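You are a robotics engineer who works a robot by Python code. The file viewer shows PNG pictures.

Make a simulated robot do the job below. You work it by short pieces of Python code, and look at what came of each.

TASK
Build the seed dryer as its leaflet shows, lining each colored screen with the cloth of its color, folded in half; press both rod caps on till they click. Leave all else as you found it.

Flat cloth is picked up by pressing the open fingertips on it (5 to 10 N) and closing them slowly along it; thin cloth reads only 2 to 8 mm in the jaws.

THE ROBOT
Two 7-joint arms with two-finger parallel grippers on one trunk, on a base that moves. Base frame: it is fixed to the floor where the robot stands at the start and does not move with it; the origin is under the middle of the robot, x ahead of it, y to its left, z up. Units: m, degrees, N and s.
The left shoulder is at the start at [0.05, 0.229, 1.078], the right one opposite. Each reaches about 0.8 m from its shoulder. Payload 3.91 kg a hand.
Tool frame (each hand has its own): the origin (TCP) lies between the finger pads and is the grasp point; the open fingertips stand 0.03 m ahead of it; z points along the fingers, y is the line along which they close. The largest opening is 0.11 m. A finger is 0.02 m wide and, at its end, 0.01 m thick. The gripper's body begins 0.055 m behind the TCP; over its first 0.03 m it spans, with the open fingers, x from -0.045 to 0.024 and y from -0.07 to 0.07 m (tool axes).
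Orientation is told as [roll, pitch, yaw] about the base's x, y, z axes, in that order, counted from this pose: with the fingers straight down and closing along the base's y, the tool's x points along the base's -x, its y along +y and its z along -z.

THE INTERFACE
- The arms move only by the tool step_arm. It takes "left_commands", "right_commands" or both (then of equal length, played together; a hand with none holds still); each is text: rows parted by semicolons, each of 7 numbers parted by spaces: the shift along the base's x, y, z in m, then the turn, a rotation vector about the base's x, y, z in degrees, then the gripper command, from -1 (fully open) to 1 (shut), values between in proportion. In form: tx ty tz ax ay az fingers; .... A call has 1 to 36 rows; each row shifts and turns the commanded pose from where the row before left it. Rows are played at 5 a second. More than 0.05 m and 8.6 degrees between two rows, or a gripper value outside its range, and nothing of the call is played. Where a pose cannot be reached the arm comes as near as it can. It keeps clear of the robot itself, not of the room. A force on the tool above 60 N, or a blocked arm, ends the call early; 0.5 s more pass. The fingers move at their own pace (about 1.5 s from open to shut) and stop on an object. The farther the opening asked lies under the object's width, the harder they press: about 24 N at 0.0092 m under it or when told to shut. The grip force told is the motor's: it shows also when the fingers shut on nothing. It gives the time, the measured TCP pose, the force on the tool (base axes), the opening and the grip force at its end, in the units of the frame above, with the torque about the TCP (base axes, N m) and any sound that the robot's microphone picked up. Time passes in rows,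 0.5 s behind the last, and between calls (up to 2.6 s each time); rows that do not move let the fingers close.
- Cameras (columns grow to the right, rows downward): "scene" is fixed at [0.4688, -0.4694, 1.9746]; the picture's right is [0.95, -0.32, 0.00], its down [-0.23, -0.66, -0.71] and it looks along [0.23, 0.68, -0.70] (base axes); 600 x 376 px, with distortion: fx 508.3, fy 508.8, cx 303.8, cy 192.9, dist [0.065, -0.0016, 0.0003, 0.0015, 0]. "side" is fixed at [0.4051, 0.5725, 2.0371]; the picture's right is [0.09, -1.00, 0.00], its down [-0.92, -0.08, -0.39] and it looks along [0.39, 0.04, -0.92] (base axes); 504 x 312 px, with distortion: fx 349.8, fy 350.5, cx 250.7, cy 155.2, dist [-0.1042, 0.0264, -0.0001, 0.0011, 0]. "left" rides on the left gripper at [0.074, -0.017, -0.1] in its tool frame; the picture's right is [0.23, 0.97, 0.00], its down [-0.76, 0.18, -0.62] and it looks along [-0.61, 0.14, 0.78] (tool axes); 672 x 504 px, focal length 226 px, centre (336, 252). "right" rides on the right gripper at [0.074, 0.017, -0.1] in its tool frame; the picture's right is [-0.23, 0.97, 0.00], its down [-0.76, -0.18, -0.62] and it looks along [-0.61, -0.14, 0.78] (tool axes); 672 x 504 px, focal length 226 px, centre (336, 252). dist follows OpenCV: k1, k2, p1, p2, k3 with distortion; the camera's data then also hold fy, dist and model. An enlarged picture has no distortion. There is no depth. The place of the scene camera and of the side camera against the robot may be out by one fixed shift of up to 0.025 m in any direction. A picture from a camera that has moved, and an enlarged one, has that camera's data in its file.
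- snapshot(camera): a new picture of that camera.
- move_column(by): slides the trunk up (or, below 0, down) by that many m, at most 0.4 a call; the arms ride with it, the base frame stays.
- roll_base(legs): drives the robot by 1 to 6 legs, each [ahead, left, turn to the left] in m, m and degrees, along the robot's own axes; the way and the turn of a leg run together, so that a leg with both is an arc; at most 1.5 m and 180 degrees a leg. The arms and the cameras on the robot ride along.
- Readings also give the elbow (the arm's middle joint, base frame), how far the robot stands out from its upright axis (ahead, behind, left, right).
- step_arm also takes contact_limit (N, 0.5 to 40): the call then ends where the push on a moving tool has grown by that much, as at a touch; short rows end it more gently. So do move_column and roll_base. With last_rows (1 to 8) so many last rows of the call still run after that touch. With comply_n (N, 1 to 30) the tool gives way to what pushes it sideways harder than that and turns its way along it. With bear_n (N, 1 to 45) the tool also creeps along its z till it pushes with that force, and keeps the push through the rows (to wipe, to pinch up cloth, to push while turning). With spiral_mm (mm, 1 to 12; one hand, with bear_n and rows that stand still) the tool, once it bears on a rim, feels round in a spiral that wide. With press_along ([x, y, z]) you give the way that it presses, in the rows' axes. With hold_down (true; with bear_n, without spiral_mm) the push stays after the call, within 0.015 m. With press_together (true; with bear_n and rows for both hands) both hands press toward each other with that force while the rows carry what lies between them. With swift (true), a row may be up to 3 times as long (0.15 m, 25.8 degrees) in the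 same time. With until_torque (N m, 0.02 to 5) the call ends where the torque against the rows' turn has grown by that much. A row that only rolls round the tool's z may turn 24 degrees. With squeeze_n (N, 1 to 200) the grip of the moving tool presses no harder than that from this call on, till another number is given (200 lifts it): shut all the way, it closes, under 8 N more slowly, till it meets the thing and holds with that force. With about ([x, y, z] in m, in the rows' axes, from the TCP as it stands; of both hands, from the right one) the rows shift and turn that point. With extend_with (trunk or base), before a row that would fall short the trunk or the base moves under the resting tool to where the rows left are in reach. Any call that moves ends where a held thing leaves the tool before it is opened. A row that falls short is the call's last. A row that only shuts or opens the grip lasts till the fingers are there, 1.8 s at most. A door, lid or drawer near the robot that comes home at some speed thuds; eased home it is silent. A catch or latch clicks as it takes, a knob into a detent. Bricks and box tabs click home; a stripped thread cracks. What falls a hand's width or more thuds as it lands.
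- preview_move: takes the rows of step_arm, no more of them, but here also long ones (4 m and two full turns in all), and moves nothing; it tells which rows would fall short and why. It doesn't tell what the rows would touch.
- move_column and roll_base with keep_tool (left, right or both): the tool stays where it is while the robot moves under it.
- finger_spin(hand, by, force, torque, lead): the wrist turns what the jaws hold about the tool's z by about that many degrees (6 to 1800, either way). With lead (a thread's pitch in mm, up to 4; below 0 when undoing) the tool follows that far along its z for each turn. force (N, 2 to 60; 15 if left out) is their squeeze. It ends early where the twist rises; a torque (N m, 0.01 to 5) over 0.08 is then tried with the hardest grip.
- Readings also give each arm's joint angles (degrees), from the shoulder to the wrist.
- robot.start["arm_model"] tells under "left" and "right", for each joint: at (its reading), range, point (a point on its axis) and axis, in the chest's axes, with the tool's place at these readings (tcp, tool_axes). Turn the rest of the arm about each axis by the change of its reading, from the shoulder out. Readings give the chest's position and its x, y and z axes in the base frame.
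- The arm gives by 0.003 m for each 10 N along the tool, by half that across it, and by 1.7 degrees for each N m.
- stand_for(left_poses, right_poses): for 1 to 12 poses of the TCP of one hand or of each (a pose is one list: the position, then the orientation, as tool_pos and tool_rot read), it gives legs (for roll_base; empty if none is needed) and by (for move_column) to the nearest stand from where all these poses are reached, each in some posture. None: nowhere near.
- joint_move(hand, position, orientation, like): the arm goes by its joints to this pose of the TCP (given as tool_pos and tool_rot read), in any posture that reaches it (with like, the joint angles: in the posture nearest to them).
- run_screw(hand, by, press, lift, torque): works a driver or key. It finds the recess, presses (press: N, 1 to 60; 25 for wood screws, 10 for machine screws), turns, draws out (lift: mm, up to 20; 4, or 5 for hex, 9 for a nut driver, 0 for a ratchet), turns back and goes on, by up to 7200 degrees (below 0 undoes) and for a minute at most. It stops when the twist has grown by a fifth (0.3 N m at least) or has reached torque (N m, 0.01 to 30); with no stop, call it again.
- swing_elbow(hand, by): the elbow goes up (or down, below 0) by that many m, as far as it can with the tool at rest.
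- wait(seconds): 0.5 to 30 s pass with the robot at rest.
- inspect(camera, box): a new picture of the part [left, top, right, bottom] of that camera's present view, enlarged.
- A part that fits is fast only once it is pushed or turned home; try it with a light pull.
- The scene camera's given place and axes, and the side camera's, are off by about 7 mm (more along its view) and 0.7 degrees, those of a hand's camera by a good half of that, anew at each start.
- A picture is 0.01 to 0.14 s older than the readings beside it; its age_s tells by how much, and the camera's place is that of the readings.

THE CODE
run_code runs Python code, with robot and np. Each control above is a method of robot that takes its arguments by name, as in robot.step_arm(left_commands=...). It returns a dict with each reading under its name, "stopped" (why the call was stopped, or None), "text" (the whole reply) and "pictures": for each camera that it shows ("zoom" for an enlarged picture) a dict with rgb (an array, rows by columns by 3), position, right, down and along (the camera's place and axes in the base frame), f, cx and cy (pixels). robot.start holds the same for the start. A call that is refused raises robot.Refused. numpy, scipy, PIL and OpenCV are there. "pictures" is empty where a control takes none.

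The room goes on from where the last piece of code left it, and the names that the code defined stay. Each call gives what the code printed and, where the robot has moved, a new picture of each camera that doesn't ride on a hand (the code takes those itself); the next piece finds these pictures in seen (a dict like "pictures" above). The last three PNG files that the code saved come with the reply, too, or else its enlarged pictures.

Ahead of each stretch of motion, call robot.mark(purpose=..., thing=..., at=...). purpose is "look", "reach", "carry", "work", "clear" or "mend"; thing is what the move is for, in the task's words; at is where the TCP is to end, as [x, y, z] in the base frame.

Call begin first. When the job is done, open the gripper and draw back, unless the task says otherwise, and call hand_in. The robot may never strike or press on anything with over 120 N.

Request:
begin()

```text
The code runs in /workdir/runs/start0.
t: 0.0
left_tool_pos: [0.2131, 0.5517, 0.9935]
left_tool_rot: [0.3, -0.1, 0.2]
left_contact_force: [0.0, 0.0, 0.0]
left_wrist_torque: [0.0, 0.0, 0.0]
left_width: 0.1098
left_finger_force: 0.1
left_joint angles: [56.7, 125.2, -54.6, 111.7, 109.5, -89.5, -7.5]
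left_elbow: [-0.0819, 0.492, 1.178]
right_tool_pos: [0.4108, -0.0586, 1.05]
right_tool_rot: [0.2, 0.1, 0.4]
right_contact_force: [0.0, 0.0, 0.0]
right_wrist_torque: [0.0, 0.0, 0.0]
right_width: 0.1098
right_finger_force: 0.0
right_joint angles: [114.7, 24.8, -90.7, 98.0, -66.2, 96.2, -106.0]
right_elbow: [0.3129, -0.3411, 1.1989]
trunk travel left (down, up): [-0.298, 0.205]
robot x, y, heading: [-0.0018, -0.001, 0.1]
stands out: [0.46, 0.3, 0.62, 0.4]
chest position: [0.0001, 0.0, 1.0781]
chest axes: [[1.0, 0.0, 0.0], [0.0, 1.0, 0.0], [0.0, 0.0, 1.0]]
at 0 s; pictures: scene, side
```

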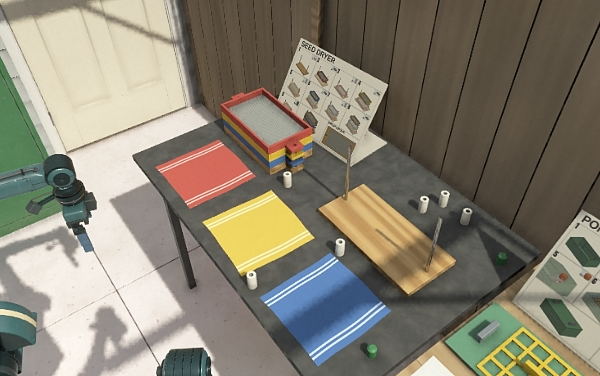

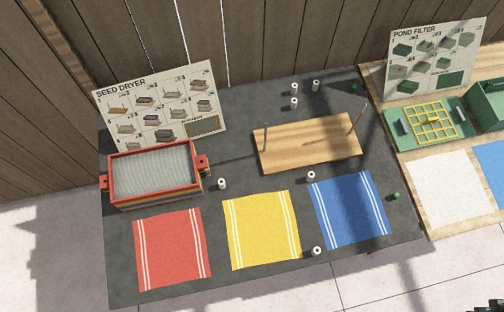

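```python
from PIL import Image
import numpy as np, json
print(robot.start.keys())
for k,v in robot.start['pictures'].items():
    print(k,{a:(b if a!='rgb' else b.shape) for a,b in v.items()})
print(robot.start['arm_model'])
r=robot.inspect(camera='scene',box=[275,35,395,170])
print(r['text'])
z=r['pictures']['zoom']; print({a:(b if a!='rgb' else b.shape) for a,b in z.items()})
Image.fromarray(z['rgb']).save('a.png')
r=robot.inspect(camera='side',box=[85,55,230,160])
z=r['pictures']['zoom']; print({a:(b if a!='rgb' else b.shape) for a,b in z.items()})
Image.fromarray(z['rgb']).save('b.png')
```

```text
dict_keys(['stopped', 'text', 't', 'left_tool_pos', 'left_tool_rot', 'left_contact_force', 'left_wrist_torque', 'left_width', 'left_finger_force', 'left_joint angles', 'left_elbow', 'right_tool_pos', 'right_tool_rot', 'right_contact_force', 'right_wrist_torque', 'right_width', 'right_finger_force', 'right_joint angles', 'right_elbow', 'trunk travel left (down, up)', 'robot x, y, heading', 'stands out', 'chest position', 'chest axes', 'pictures', 'arm_model'])
scene {'position': array([ 0.4688, -0.4694,  1.9746]), 'right': array([ 0.9468, -0.3218,  0.    ]), 'down': array([-0.225 , -0.6622, -0.7148]), 'along': array([ 0.23  ,  0.6768, -0.6994]), 'f': 508.3, 'cx': 303.8, 'cy': 192.9, 'fy': 508.8, 'dist': array([ 0.065 , -0.0016,  0.0003,  0.0015,  0.    ]), 'model': 'radial', 'age_s': 0.107, 'rgb': (376, 600, 3)}
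right {'position': array([ 0.3376, -0.0422,  1.1507]), 'right': array([0.2202, 0.9755, 0.0022]), 'down': array([ 0.7645, -0.174 ,  0.6206]), 'along': array([ 0.6058, -0.1349, -0.7842]), 'f': 226.2, 'cx': 336.0, 'cy': 252.0, 'age_s': 0.03, 'rgb': (504, 672, 3)}
left {'position': array([0.1391, 0.5335, 1.0938]), 'right': array([-0.232 ,  0.9727,  0.0051]), 'down': array([0.7599, 0.178 , 0.6251]), 'along': array([ 0.6071,  0.1489, -0.7805]), 'f': 226.2, 'cx': 336.0, 'cy': 252.0, 'age_s': 0.045, 'rgb': (504, 672, 3)}
side {'position': array([0.4051, 0.5725, 2.0371]), 'right': array([ 0.0895, -0.996 ,  0.    ]), 'down': array([-0.9155, -0.0823, -0.3938]), 'along': array([ 0.3922,  0.0352, -0.9192]), 'f': 349.8, 'cx': 250.7, 'cy': 155.2, 'fy': 350.5, 'dist': array([-1.042e-01,  2.640e-02, -1.000e-04,  1.100e-03,  0.000e+00]), 'model': 'radial', 'age_s': 0.11, 'rgb': (312, 504, 3)}
{'left': {'at': [56.75, 125.24, -54.58, 111.7, 109.46, -89.49, -7.5], 'range': [[-66.0, 170.0], [-23.0, 147.0], [-147.0, 147.0], [2.0, 144.0], [-164.0, 164.0], [-115.0, 115.0], [-172.0, 172.0]], 'point': [[0.05, 0.1646, 0.0], [0.05, 0.229, 0.0], [0.0051, 0.305, 0.0294], [-0.0821, 0.4916, 0.1005], [0.0105, 0.5232, 0.1067], [0.2126, 0.5507, 0.1055], [0.2128, 0.551, 0.0505]], 'axis': [[0.0, -1.0, 0.0], [0.5483, 0.0, 0.8363], [0.4826, -0.8167, -0.3164], [-0.051, 0.3344, -0.941], [-0.9908, -0.1349, 0.0057], [0.1349, -0.9908, -0.0055], [-0.0024, -0.0058, 1.0]], 'slides': [False, False, False, False, False, False, False], 'tcp': [0.2131, 0.5518, -0.0845], 'tool_axes': [[-1.0, -0.0044, -0.0024], [-0.0044, 1.0, 0.0058], [0.0024, 0.0058, -1.0]]}, 'right': {'at': [114.74, 24.76, -90.69, 97.97, -66.19, 96.16, -105.97], 'range': [[-66.0, 170.0], [-23.0, 147.0], [-147.0, 147.0], [2.0, 144.0], [-164.0, 164.0], [-115.0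, 115.0], [-172.0, 172.0]], 'point': [[0.05, -0.1646, 0.0], [0.05, -0.229, 0.0], [0.1267, -0.268, 0.0353], [0.3134, -0.3407, 0.1211], [0.3564, -0.2546, 0.1397], [0.411, -0.0593, 0.1621], [0.4109, -0.0591, 0.1071]], 'axis': [[0.0, -1.0, 0.0], [0.4186, 0.0, -0.9082], [0.8247, -0.4189, 0.3801], [-0.4139, 0.011, 0.9102], [0.2674, 0.9573, 0.11], [-0.9632, 0.2688, 0.0023], [-0.0015, 0.0032, -1.0]], 'slides': [False, False, False, False, False, False, False], 'tcp': [0.4107, -0.0587, -0.0279], 'tool_axes': [[-1.0, -0.0065, 0.0014], [-0.0065, 1.0, 0.0032], [-0.0015, 0.0032, -1.0]]}}
2.81 times; it has an f, cx and cy of its own
{'position': array([ 0.4688, -0.4694,  1.9746]), 'right': array([ 0.9468, -0.3218,  0.    ]), 'down': array([-0.225 , -0.6622, -0.7148]), 'along': array([ 0.23  ,  0.6768, -0.6994]), 'f': 1428.2, 'cx': 212.6, 'cy': 440.6, 'age_s': 0.107, 'rgb': (377, 600, 3)}
{'position': array([0.4051, 0.5725, 2.0371]), 'right': array([ 0.0895, -0.996 ,  0.    ]), 'down': array([-0.9155, -0.0823, -0.3938]), 'along': array([ 0.3922,  0.0352, -0.9192]), 'f': 1010.1, 'cx': 529.3, 'cy': 298.3, 'age_s': 0.11, 'rgb': (313, 504, 3)}
at 0 s; pictures: a.png, b.png
```

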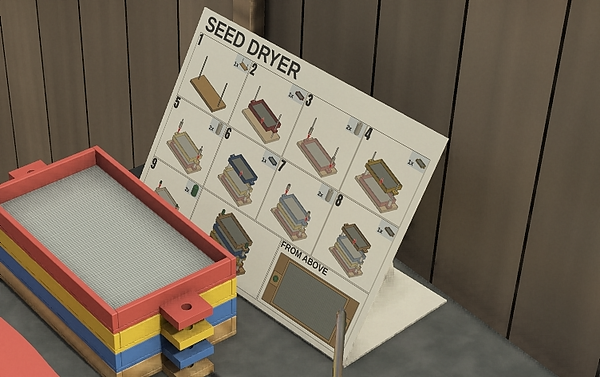

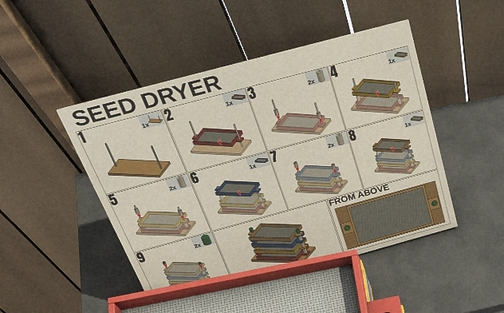

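```python
def zoom(cam,box,name=None,scale=1):
    r=robot.inspect(camera=cam,box=box)
    z=r['pictures']['zoom']
    im=Image.fromarray(z['rgb'])
    if scale!=1: im=im.resize((int(im.width*scale),int(im.height*scale)),Image.LANCZOS)
    if name: im.save(name)
    return z
zoom('side',[100,70,170,115],'a.png',2)
zoom('side',[150,60,225,108],'b.png',2)
zoom('side',[110,100,225,150],'c.png',2)
```

```text
at 0 s; pictures: a.png, b.png, c.png
```

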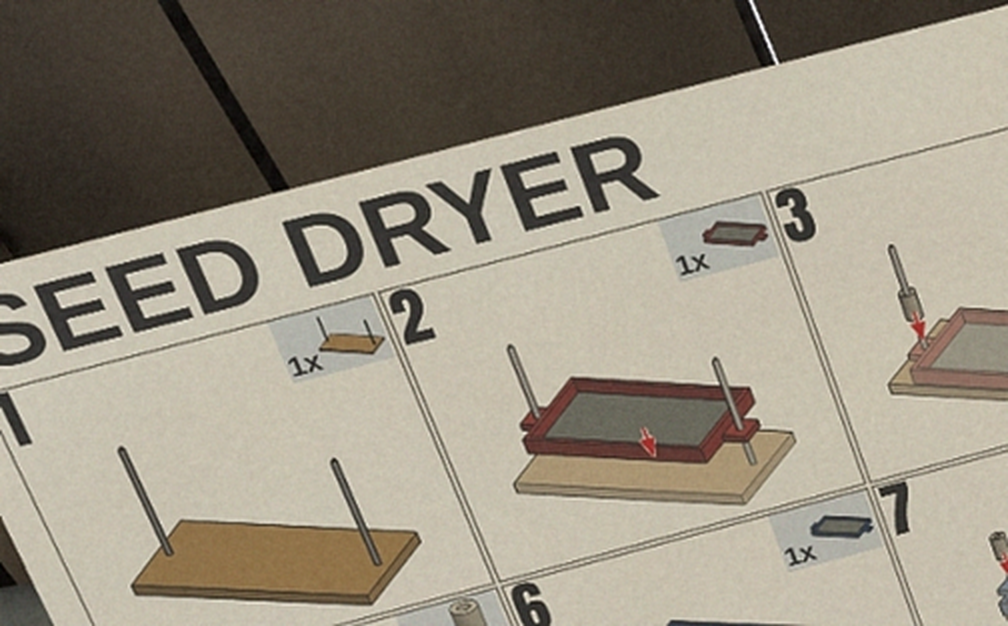

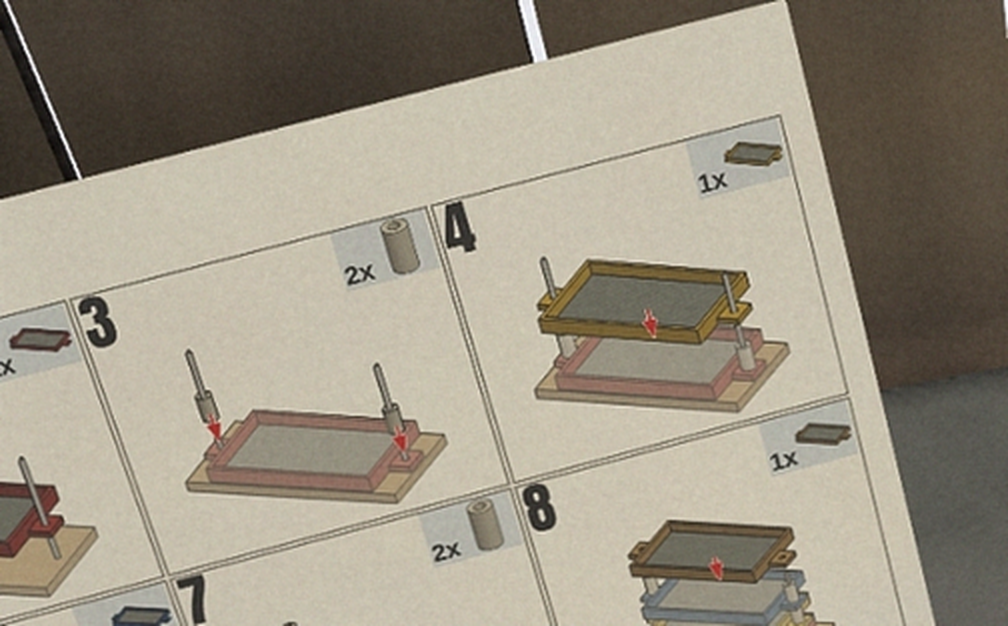

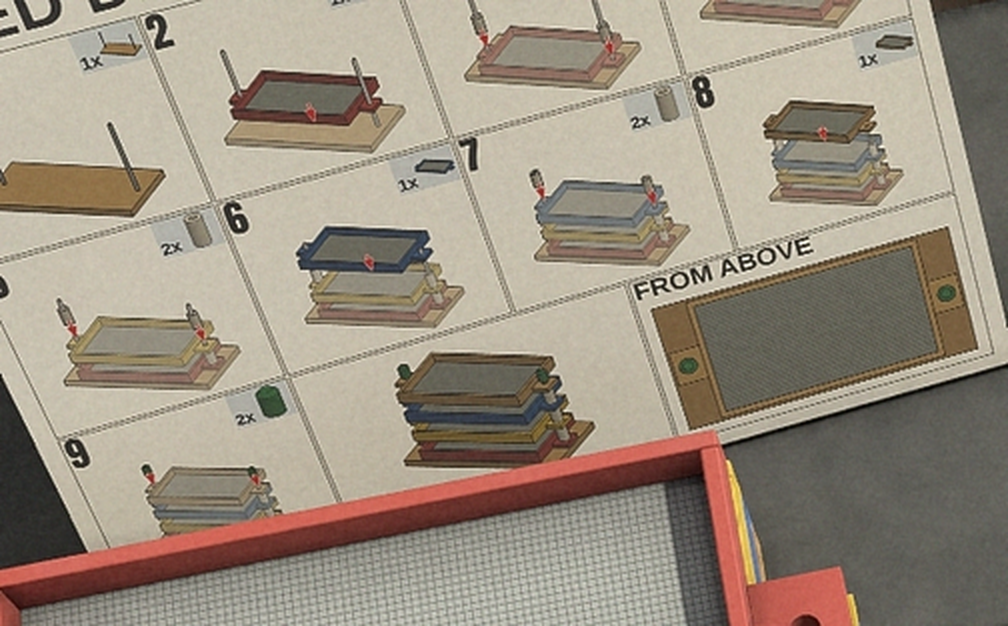

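```python
zoom('scene',[282,45,342,95],'a.png',2)
zoom('scene',[325,65,390,120],'b.png',2)
zoom('scene',[275,80,375,150],'c.png',2)
```

```text
at 0 s; pictures: a.png, b.png, c.png
```

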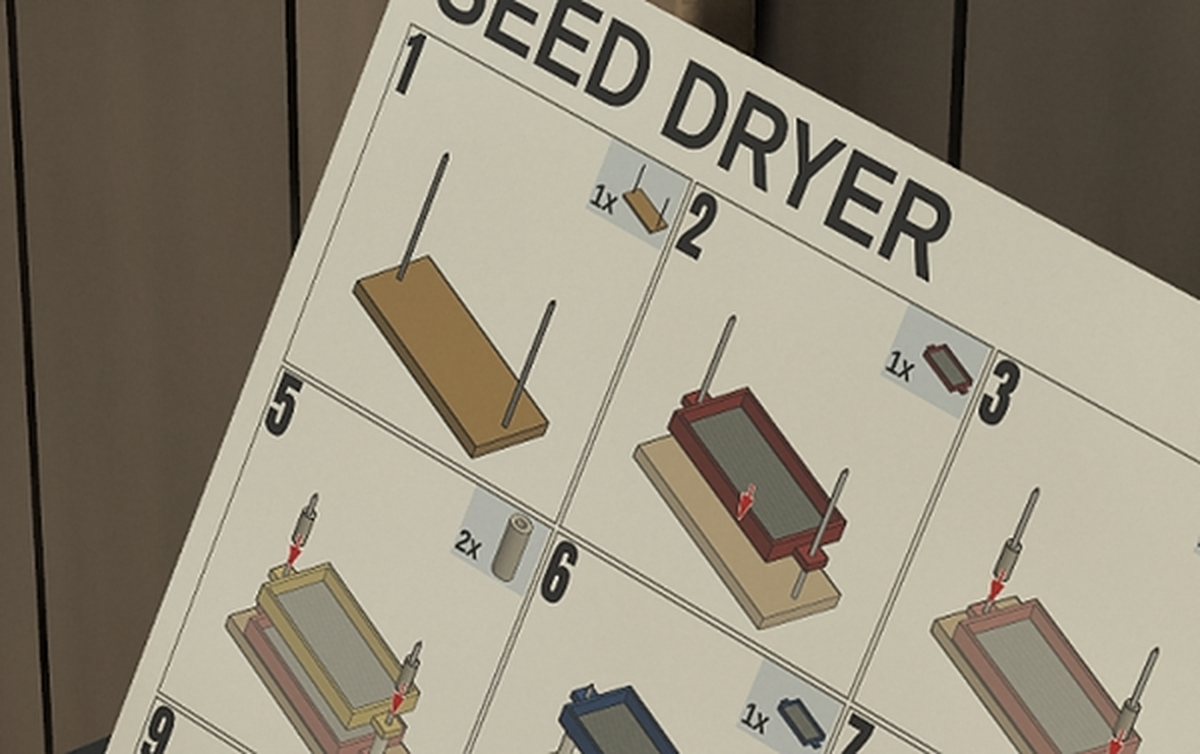

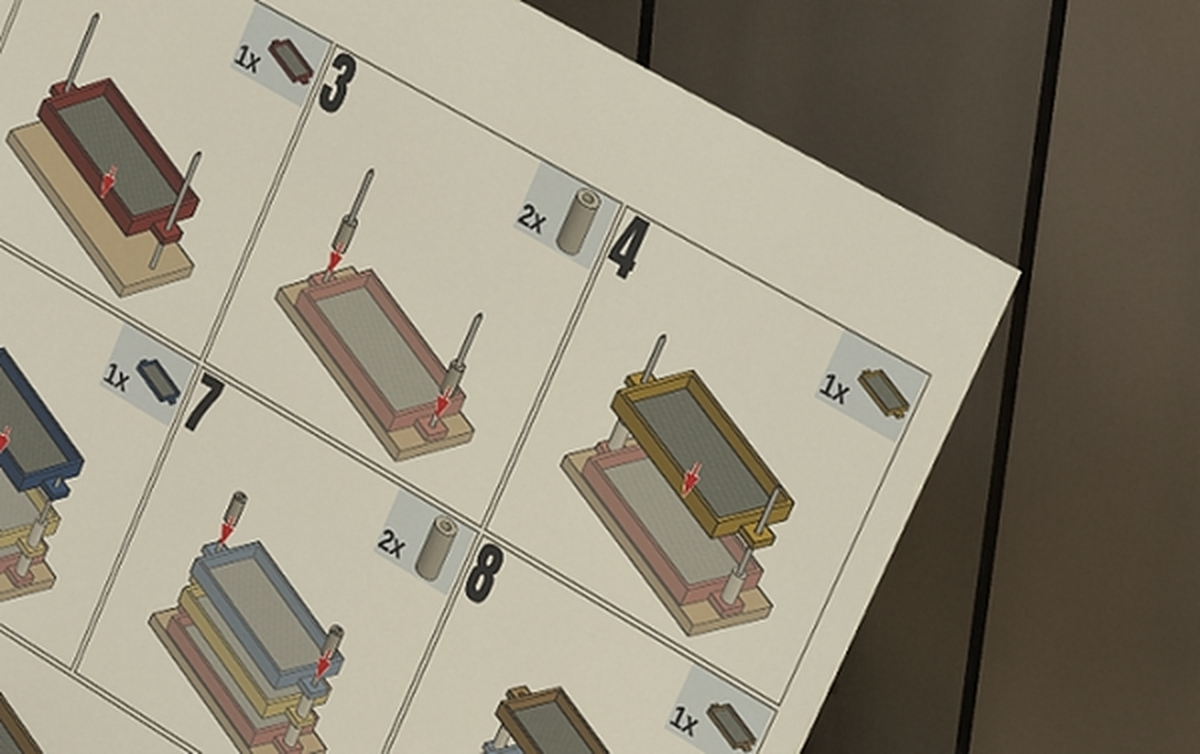

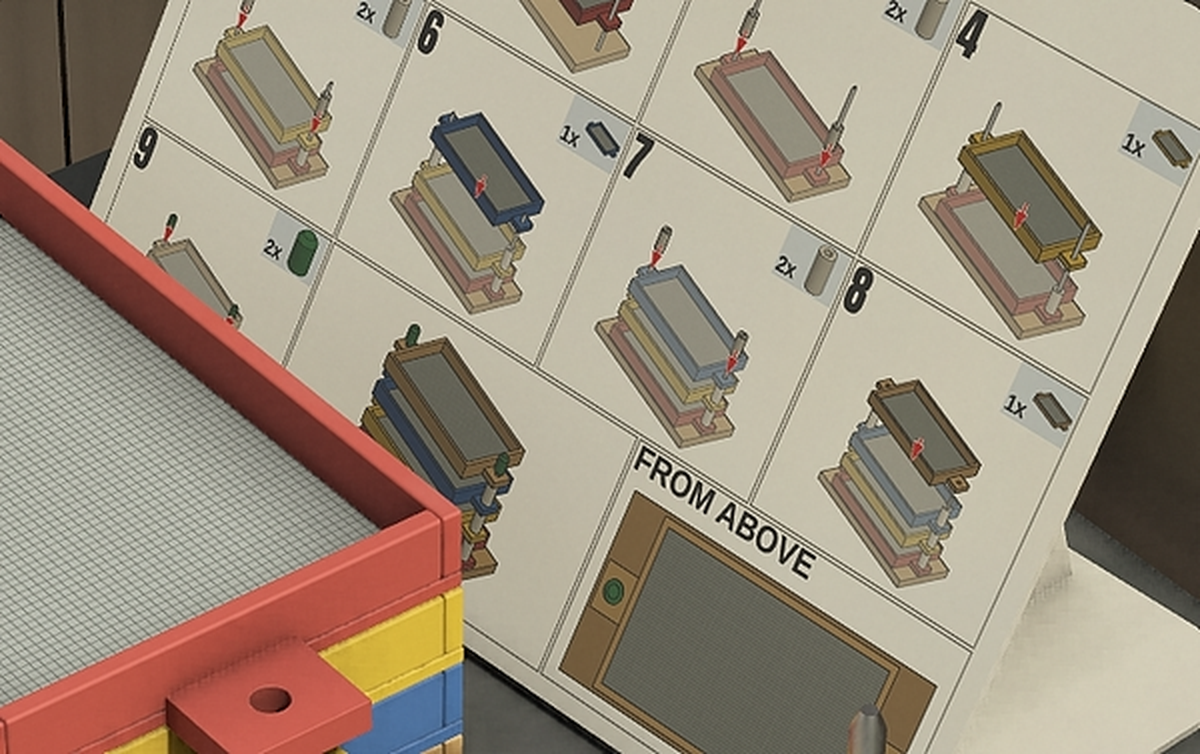

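```python
Z={}
Z['sc_stack']=zoom('scene',[212,80,322,185],'a.png',2)
Z['sd_stack']=zoom('side',[92,130,232,215],'b.png',2)
Z['sc_base']=zoom('scene',[310,135,480,300],'c.png',2)
```

```text
at 0 s; pictures: a.png, b.png, c.png
```

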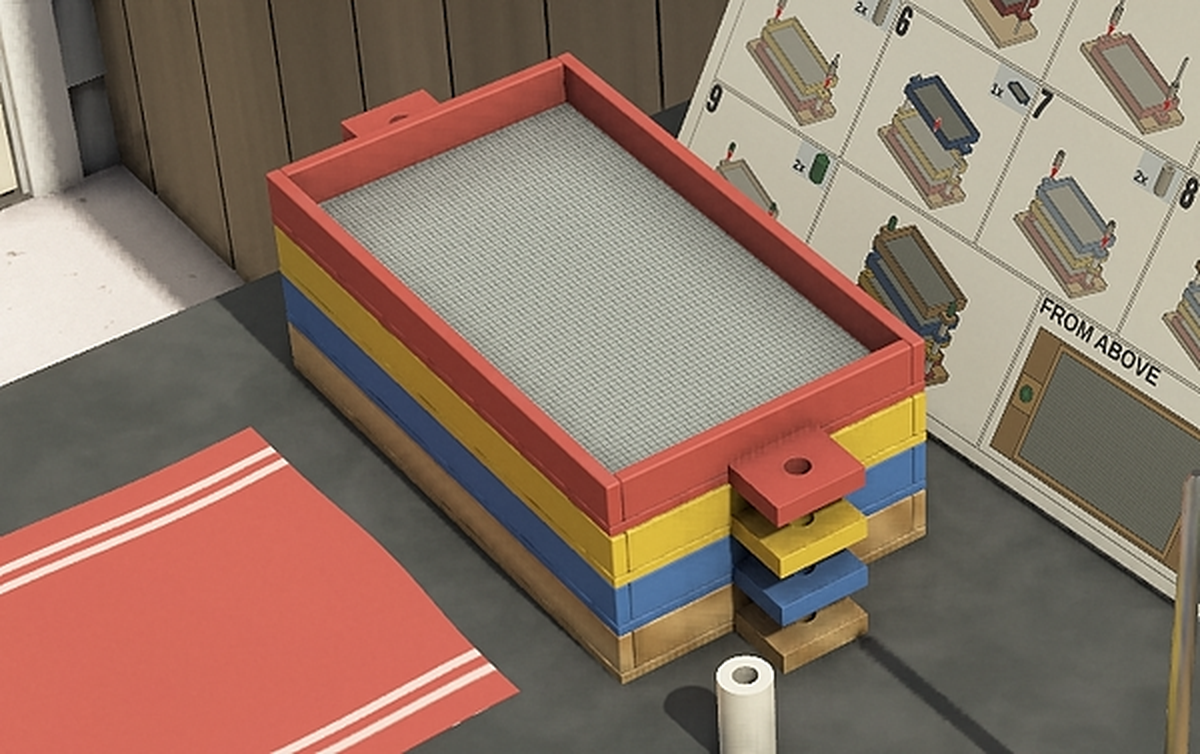

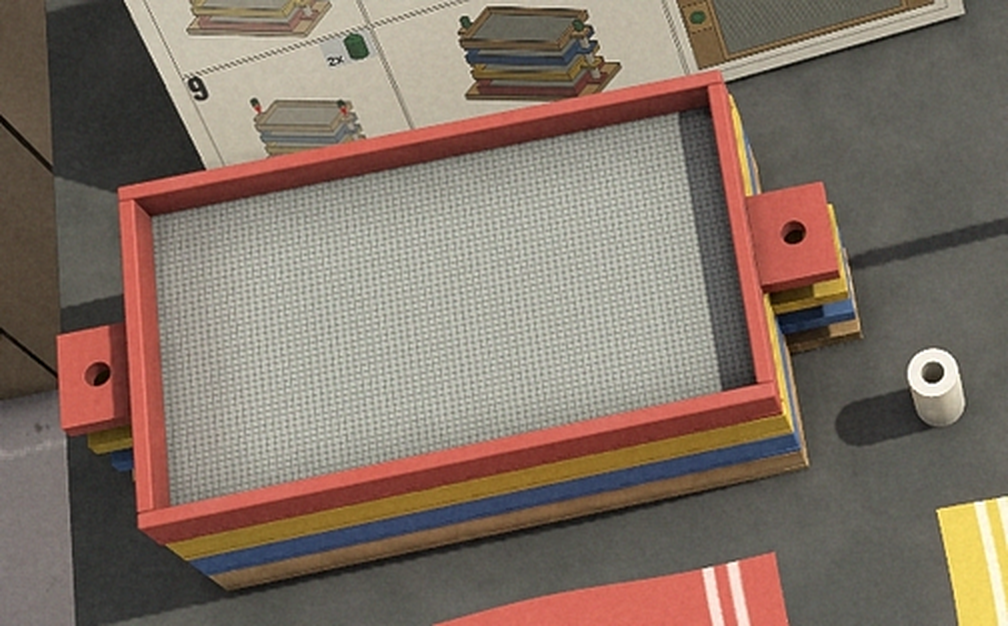

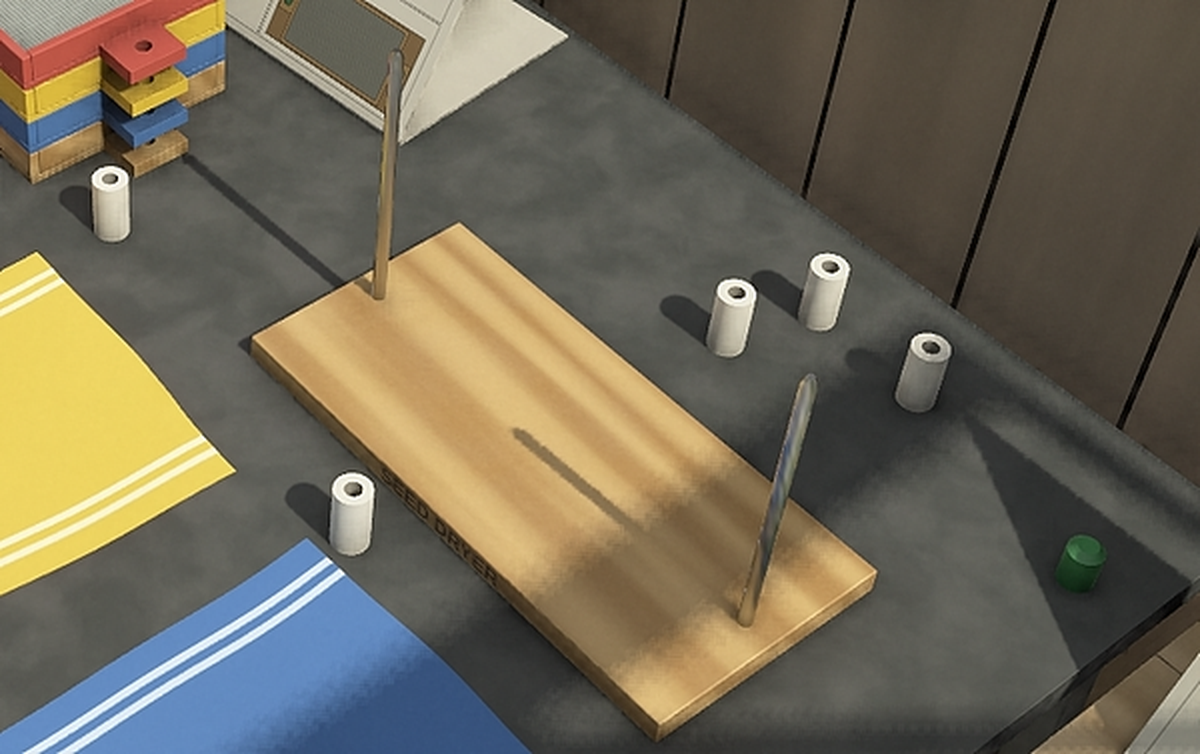

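```python
Z['sd_base']=zoom('side',[245,70,385,185],'a.png',2)
Z['sd_cl']=zoom('side',[120,160,410,300],'b.png',2)
Z['sc_cl']=zoom('scene',[145,130,405,372],'c.png',2)
```

```text
at 0 s; pictures: a.png, b.png, c.png
```

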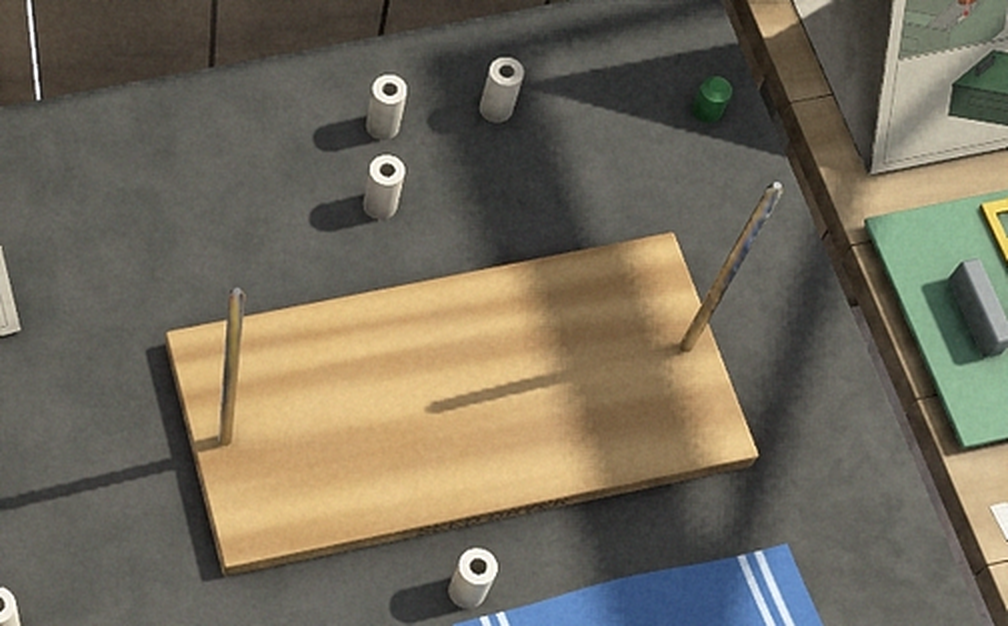

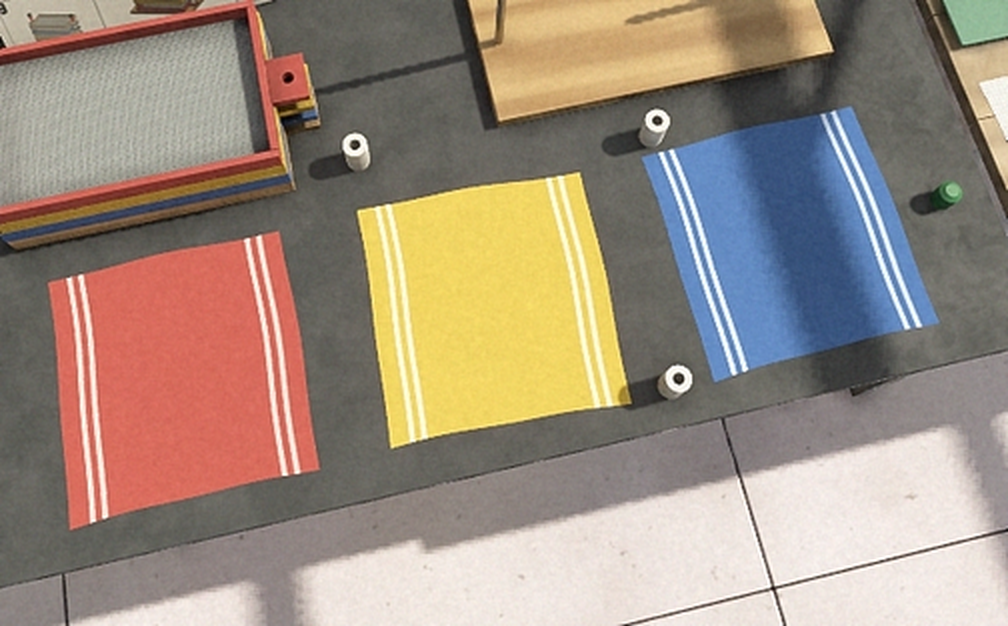

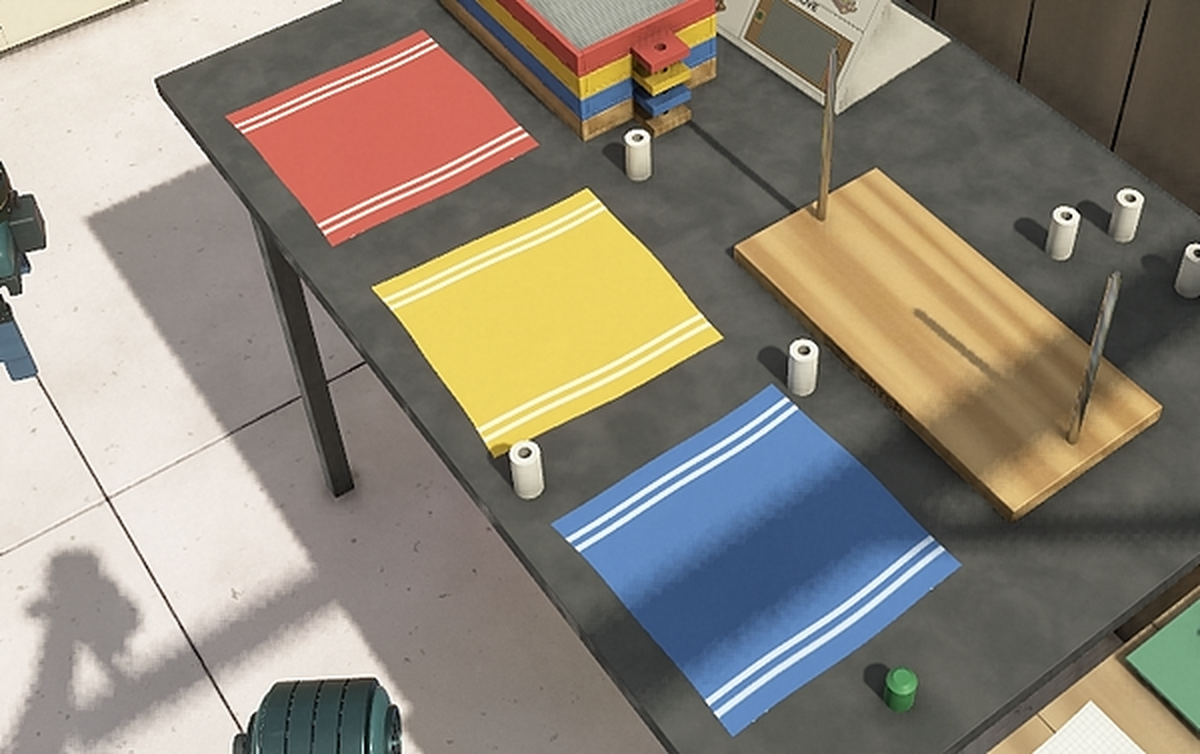

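```python
import cv2
def ray(p,u,v,s=1):
    u=(u+0.5)/s-0.5; v=(v+0.5)/s-0.5
    if 'dist' in p and p.get('dist') is not None:
        K=np.array([[p['f'],0,p['cx']],[0,p.get('fy',p['f']),p['cy']],[0,0,1]])
        x,y=cv2.undistortPoints(np.array([[[u,v]]],float),K,np.array(p['dist'],float))[0,0]
    else:
        x=(u-p['cx'])/p['f']; y=(v-p['cy'])/p['f']
    d=x*np.array(p['right'])+y*np.array(p['down'])+np.array(p['along'])
    return np.array(p['position'],float),d/np.linalg.norm(d)
def tri(*rays):
    A=np.zeros((3,3));b=np.zeros(3)
    for o,d in rays:
        M=np.eye(3)-np.outer(d,d);A+=M;b+=M@o
    X=np.linalg.solve(A,b)
    return X,[float(np.linalg.norm(np.cross(X-o,d))) for o,d in rays]
def onz(r,z):
    o,d=r; return o+d*(z-o[2])/d[2]
def proj(p,X,s=1):
    X=np.array(X,float)-p['position']
    x=X@p['right']/(X@p['along']); y=X@p['down']/(X@p['along'])
    if p.get('dist') is not None:
        k1,k2,p1,p2,k3=p['dist']; r2=x*x+y*y; f=1+k1*r2+k2*r2*r2+k3*r2**3
        x,y=x*f+2*p1*x*y+p2*(r2+2*x*x), y*f+p1*(r2+2*y*y)+2*p2*x*y
    u=p['f']*x+p['cx']; v=p.get('fy',p['f'])*y+p['cy']
    return np.array([(u+.5)*s-.5,(v+.5)*s-.5])
np.set_printoptions(precision=4,suppress=True,linewidth=160)
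pairs={
'red_top_FL':(('sc_stack',268,174),('sd_stack',139,516)),
'red_top_BL':(('sc_stack',565,53),('sd_stack',119,188)),
'red_top_BR':(('sc_stack',923,339),('sd_stack',721,71)),
'red_top_FR':(('sc_stack',611,487),('sd_stack',777,397)),
'holeR':(('sc_stack',797,466),('sd_stack',793,232)),
'holeL':(('sc_stack',399,120),('sd_stack',98,374)),
'stack_bot_FR':(('sc_stack',623,683),('sd_stack',809,465)),
'sp1':(('sc_stack',745,675),('sd_stack',932,371)),
'rodL_top':(('sc_base',397,50),('sd_base',237,290)),
'rodR_top':(('sc_base',810,375),('sd_base',777,185)),
'rodL_bot':(('sc_base',379,296),('sd_base',226,441)),
'rodR_bot':(('sc_base',746,622),('sd_base',687,348)),
'base_FL':(('sc_base',252,337),('sd_base',224,568)),
'base_BL':(('sc_base',459,222),('sd_base',166,332)),
'base_BR':(('sc_base',877,571),('sd_base',674,233)),
'base_FR':(('sc_base',659,725),('sd_base',758,456)),
'sp2':(('sc_base',353,488),('sd_base',478,566)),
'sp3':(('sc_base',736,292),('sd_base',387,169)),
'sp4':(('sc_base',831,266),('sd_base',389,89)),
'sp5':(('sc_base',931,347),('sd_base',507,71)),
'sp6':(('sc_cl',526,452),('sd_cl',678,379)),
'cap1':(('sc_base',1085,547),('sd_base',716,86)),
'cap2':(('sc_cl',902,678),('sd_cl',951,190)),
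'r_FL':(('sc_cl',226,116),('sd_cl',70,529)),
'r_BL':(('sc_cl',424,30),('sd_cl',49,283)),
'r_BR':(('sc_cl',539,146),('sd_cl',278,232)),
'r_FR':(('sc_cl',333,246),('sd_cl',319,469)),
'y_FL':(('sc_cl',373,288),('sd_cl',391,448)),
'y_BL':(('sc_cl',587,187),('sd_cl',358,211)),
'y_BR':(('sc_cl',723,338),('sd_cl',580,173)),
'y_FR':(('sc_cl',494,457),('sd_cl',631,403)),
'b_FL':(('sc_cl',552,524),('sd_cl',716,381)),
'b_BL':(('sc_cl',772,384),('sd_cl',642,157)),
'b_BR':(('sc_cl',961,565),('sd_cl',851,107)),
'b_FR':(('sc_cl',732,736),('sd_cl',938,322)),
}
P={}
for k,v in pairs.items():
    X,e=tri(*[ray(Z[n],u,w,2) for n,u,w in v]); P[k]=X
    print(k,X,np.round(e,4))
Image.fromarray(robot.start['pictures']['left']['rgb']).save('a.png')
Image.fromarray(robot.start['pictures']['right']['rgb']).save('b.png')
```

```text
red_top_FL [0.6743 1.0652 0.9283] [0.0032 0.0032]
red_top_BL [0.8387 1.1158 0.9316] [0.0059 0.0059]
red_top_BR [0.9326 0.8314 0.9274] [0.0077 0.0077]
red_top_FR [0.7648 0.7782 0.9243] [0.0077 0.0077]
holeR [0.8561 0.7862 0.9066] [0.0069 0.0069]
holeL [0.7479 1.1091 0.9149] [0.0058 0.0058]
stack_bot_FR [0.7655 0.7777 0.8061] [0.0067 0.0067]
sp1 [0.8071 0.7143 0.8532] [0.0067 0.0067]
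rodL_top [0.9563 0.5709 1.0417] [0.0071 0.0071]
rodR_top [1.0628 0.241  1.0391] [0.008 0.008]
rodL_bot [0.9554 0.5696 0.8226] [0.0087 0.0087]
rodR_bot [1.0624 0.2393 0.8186] [0.0096 0.0096]
base_FL [0.8597 0.5638 0.82  ] [0.0082 0.0082]
base_BL [1.0379 0.6197 0.8233] [0.0087 0.0087]
base_BR [1.158  0.247  0.8199] [0.0096 0.0096]
base_FR [0.9799 0.1906 0.8168] [0.0084 0.0084]
sp2 [0.865  0.393  0.8501] [0.0077 0.0077]
sp3 [1.173  0.4669 0.8528] [0.0089 0.0089]
sp4 [1.2456 0.4681 0.8523] [0.0101 0.0101]
sp5 [1.2697 0.3792 0.8522] [0.0098 0.0098]
sp6 [0.5955 0.3668 0.8466] [0.0072 0.0072]
cap1 [1.2845 0.215  0.8309] [0.009 0.009]
cap2 [0.8227 0.0742 0.8262] [0.0073 0.0073]
r_FL [0.4038 0.9473 0.8063] [0.0049 0.0049]
r_BL [0.6402 1.0211 0.8096] [0.0069 0.0069]
r_BR [0.7176 0.7903 0.803 ] [0.0067 0.0067]
r_FR [0.4812 0.7138 0.8025] [0.0056 0.0056]
y_FL [0.5083 0.6448 0.8007] [0.0063 0.0063]
y_BL [0.7475 0.7069 0.8078] [0.0071 0.0071]
y_BR [0.8144 0.4694 0.8015] [0.0075 0.0075]
y_FR [0.5735 0.406  0.7994] [0.0061 0.0061]
b_FL [0.6037 0.3197 0.7995] [0.0067 0.0067]
b_BL [0.8392 0.4017 0.8007] [0.0075 0.0075]
b_BR [0.9215 0.1674 0.798 ] [0.0082 0.0082]
b_FR [0.686  0.0865 0.7953] [0.0069 0.0069]
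at 0 s; pictures: a.png, b.png
```

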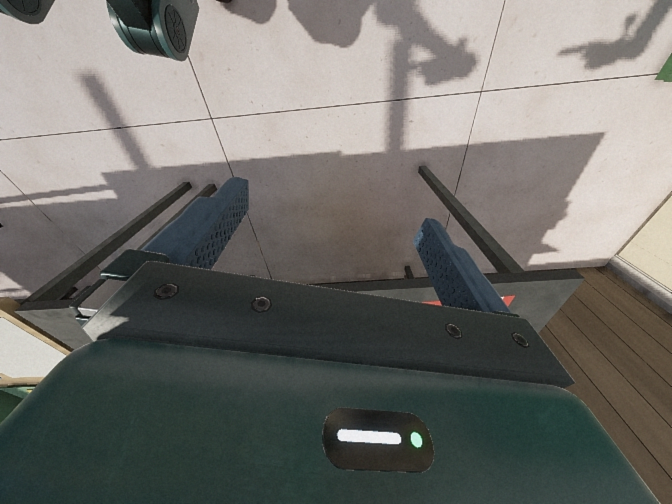

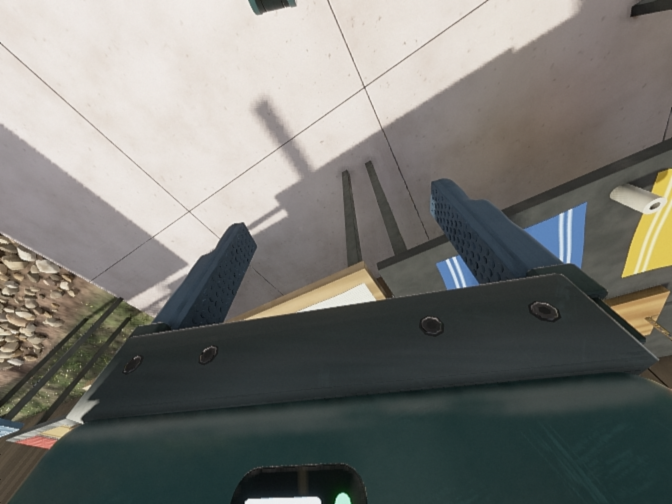

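```python
S=robot.start['pictures']
th=np.radians(18); U=np.array([np.cos(th),np.sin(th),0]); V=np.array([-np.sin(th),np.cos(th),0]); W=np.array([0,0,1.])
def uv(X): X=np.array(X); return np.array([X@U,X@V,X[2]])
def xy(u,v,z): return u*U+v*V+z*W
for k in P: print(k,uv(P[k]))
print('table corners')
for nm,c,u,v in [('FL','scene',132,156),('FL','side',108,308),('FR','side',426,238),('BL','scene',222,118),('BR','scene',541,251),('BR','side',357,63),('BL','side',98,130)]:
    print(nm,c,uv(onz(ray(S[c],u,v),0.80)))
print('legs')
for nm,c,u,v in [('L','scene',192,288),('L','left',421,168),('R','left',188,184),('R','right',368,162),('R2','right',346,172),('LB','left',407,267)]:
    print(nm,c,uv(onz(ray(S[c],u,v),0.0)))
for u,v in [(150,58),(185,55),(197,20),(110,30),(30,22)]:
    print('wheel',onz(ray(S['left'],u,v),0.0),onz(ray(S['left'],u,v),0.1))
zoom('scene',[0,150,240,376],'a.png',2)
zoom('left',[0,0,336,252],'b.png',1.5)
zoom('right',[336,100,672,352],'c.png',1.5)
```

```text
red_top_FL [0.9705 0.8047 0.9283]
red_top_BL [1.1425 0.802  0.9316]
red_top_BR [1.1439 0.5025 0.9274]
red_top_FR [0.9678 0.5037 0.9243]
holeR [1.0571 0.4832 0.9066]
holeL [1.054  0.8237 0.9149]
stack_bot_FR [0.9684 0.5031 0.8061]
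sp1 [0.9884 0.4299 0.8532]
rodL_top [1.0859 0.2474 1.0417]
rodR_top [ 1.0852 -0.0992  1.0391]
rodL_bot [1.0846 0.2465 0.8226]
rodR_bot [ 1.0844 -0.1007  0.8186]
base_FL [0.9919 0.2706 0.82  ]
base_BL [1.1786 0.2686 0.8233]
base_BR [ 1.1777 -0.1229  0.8199]
base_FR [ 0.9908 -0.1215  0.8168]
sp2 [0.9441 0.1064 0.8501]
sp3 [1.2598 0.0816 0.8528]
sp4 [1.3293 0.0603 0.8523]
sp5 [ 1.3248 -0.0317  0.8522]
sp6 [0.6797 0.1648 0.8466]
cap1 [ 1.2881 -0.1925  0.8309]
cap2 [ 0.8054 -0.1837  0.8262]
r_FL [0.6767 0.7762 0.8063]
r_BL [0.9244 0.7732 0.8096]
r_BR [0.9267 0.5299 0.803 ]
r_FR [0.6782 0.5302 0.8025]
y_FL [0.6827 0.4562 0.8007]
y_BL [0.9293 0.4413 0.8078]
y_BR [0.9196 0.1947 0.8015]
y_FR [0.6708 0.2089 0.7994]
b_FL [0.6729 0.1175 0.7995]
b_BL [0.9223 0.1227 0.8007]
b_BR [ 0.9282 -0.1256  0.798 ]
b_FR [ 0.6791 -0.1297  0.7953]
table corners
FL scene [0.6434 0.8847 0.8   ]
FL side [0.6439 0.891  0.8   ]
FR side [ 0.6239 -0.2403  0.8   ]
BL scene [1.0136 0.8927 0.8   ]
BR scene [ 1.4285 -0.2375  0.8   ]
BR side [ 1.4052 -0.2544  0.8   ]
BL side [1.3251 0.881  0.8   ]
legs
L scene [0.715  0.8309 0.    ]
L left [0.6918 0.8463 0.    ]
R left [ 0.6768 -0.2993  0.    ]
R right [ 0.6863 -0.1825  0.    ]
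R2 right [ 0.6737 -0.2997  0.    ]
LB left [1.3355 0.8538 0.    ]
wheel [ 0.2601 -0.132   0.    ] [ 0.2491 -0.0711  0.1   ]
wheel [ 0.2216 -0.0062  0.    ] [0.214  0.0431 0.1   ]
wheel [0.1163 0.0488 0.    ] [0.1184 0.0931 0.1   ]
wheel [ 0.2119 -0.2464  0.    ] [ 0.2052 -0.1751  0.1   ]
wheel [ 0.2531 -0.5026  0.    ] [ 0.2427 -0.4079  0.1   ]
at 0 s; pictures: a.png, b.png, c.png
```

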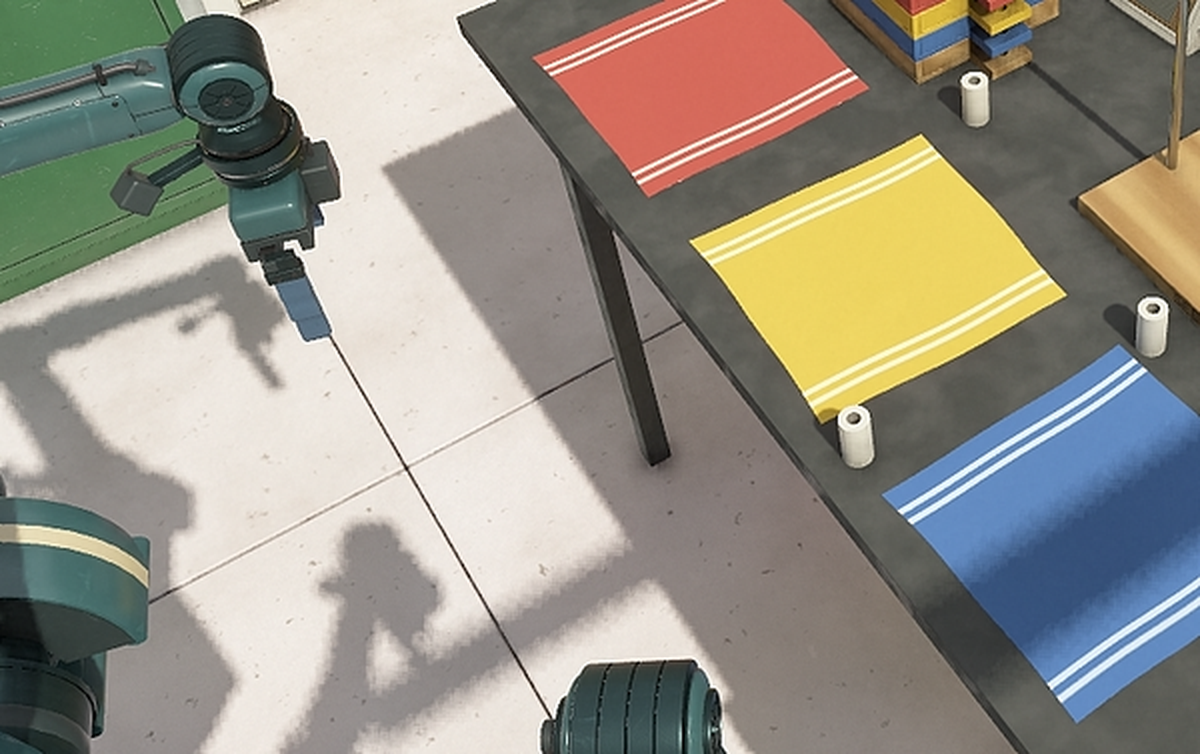

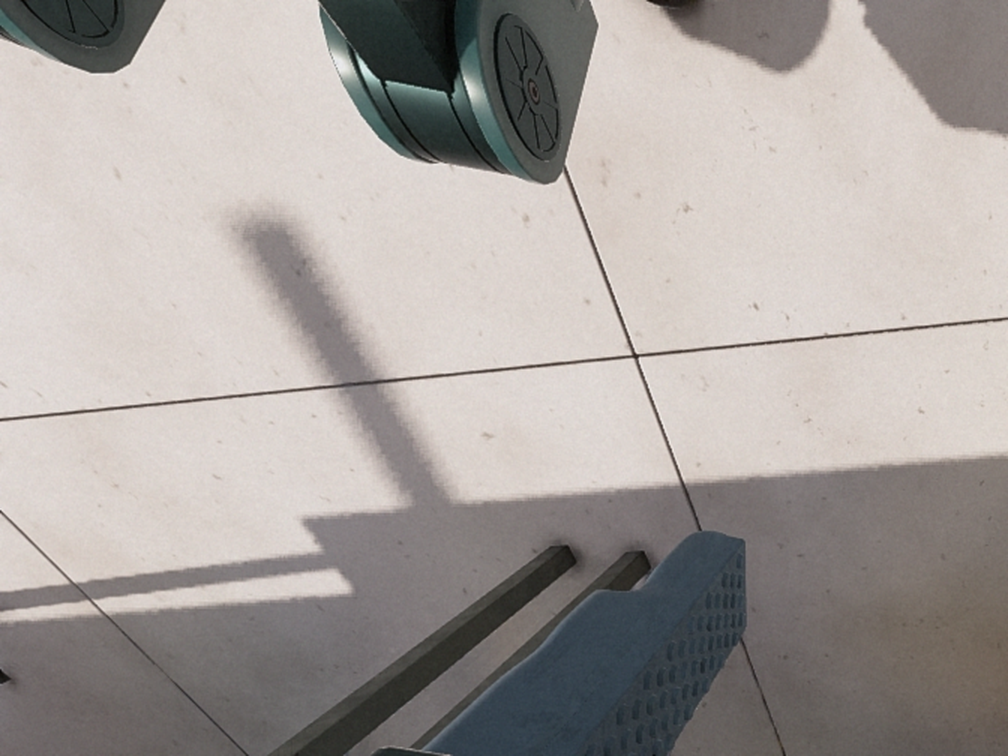

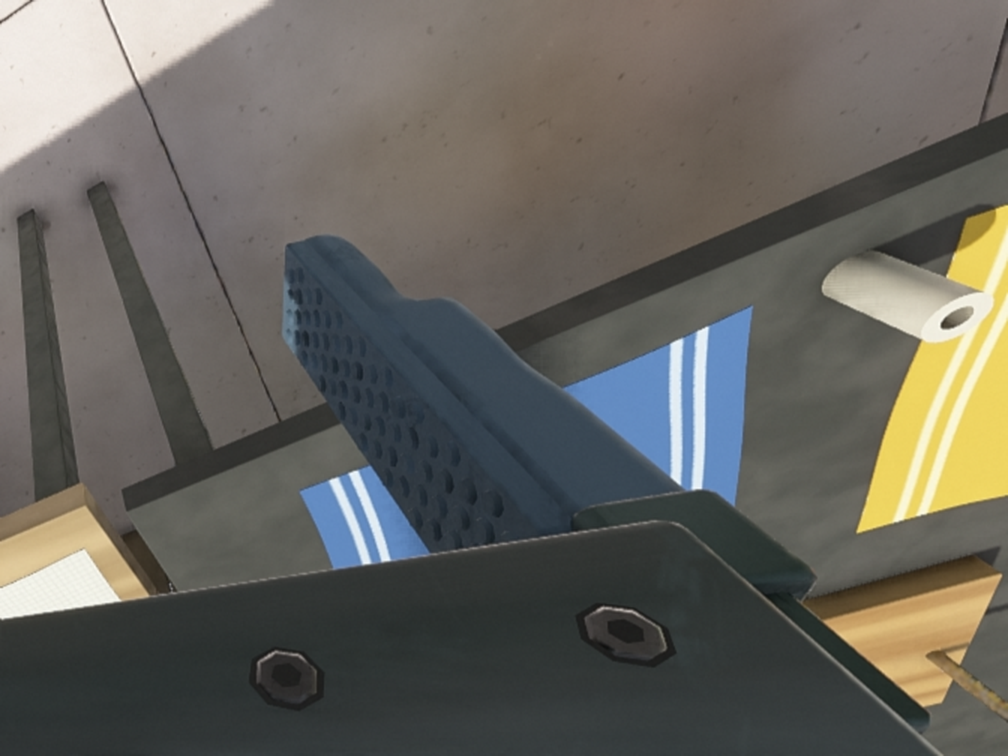

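```python
from scipy.optimize import least_squares
from scipy.spatial.transform import Rotation as Rot
def top_view(p,z,u0,u1,v0,v1,res=0.001):
    us=np.arange(u1,u0,-res); vs=np.arange(v1,v0,-res)
    UU,VV=np.meshgrid(us,vs,indexing='ij')
    X=UU[...,None]*U+VV[...,None]*V+z*W-p['position']
    d=X@p['along']; x=X@p['right']/d; y=X@p['down']/d
    if p.get('dist') is not None:
        k1,k2,p1,p2,k3=p['dist']; r2=x*x+y*y; f=1+k1*r2+k2*r2*r2+k3*r2**3
        x,y=x*f+2*p1*x*y+p2*(r2+2*x*x), y*f+p1*(r2+2*y*y)+2*p2*x*y
    mu=(p['f']*x+p['cx']); mv=(p.get('fy',p['f'])*y+p['cy'])
    mu[d<=0]=-1
    return cv2.remap(p['rgb'],mu.astype(np.float32),mv.astype(np.float32),cv2.INTER_CUBIC)
def grid(im,u0,u1,v0,v1,res,step=0.1):
    im=im.copy()
    for u in np.arange(np.ceil(u0/step)*step,u1,step):
        r=int(round((u1-u)/res)); cv2.line(im,(0,r),(im.shape[1],r),(0,255,255),1); cv2.putText(im,'%.2f'%u,(2,r-2),0,0.4,(255,0,255),1)
    for v in np.arange(np.ceil(v0/step)*step,v1,step):
        c=int(round((v1-v)/res)); cv2.line(im,(c,0),(c,im.shape[0]),(0,255,255),1); cv2.putText(im,'%.2f'%v,(c+2,12),0,0.4,(255,0,255),1)
    return im
a=(-0.3,0.9,-0.5,1.9,0.002)
Image.fromarray(grid(top_view(S['left'],0,*a),*a,0.2)).save('a.png')
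Image.fromarray(grid(top_view(S['scene'],0,*a),*a,0.2)).save('b.png')
print(uv(onz(ray(Z['sc_base'],515,431,2),0.819)))
```

```text
[1.0879 0.099  0.819 ]
at 0 s; pictures: a.png, b.png
```

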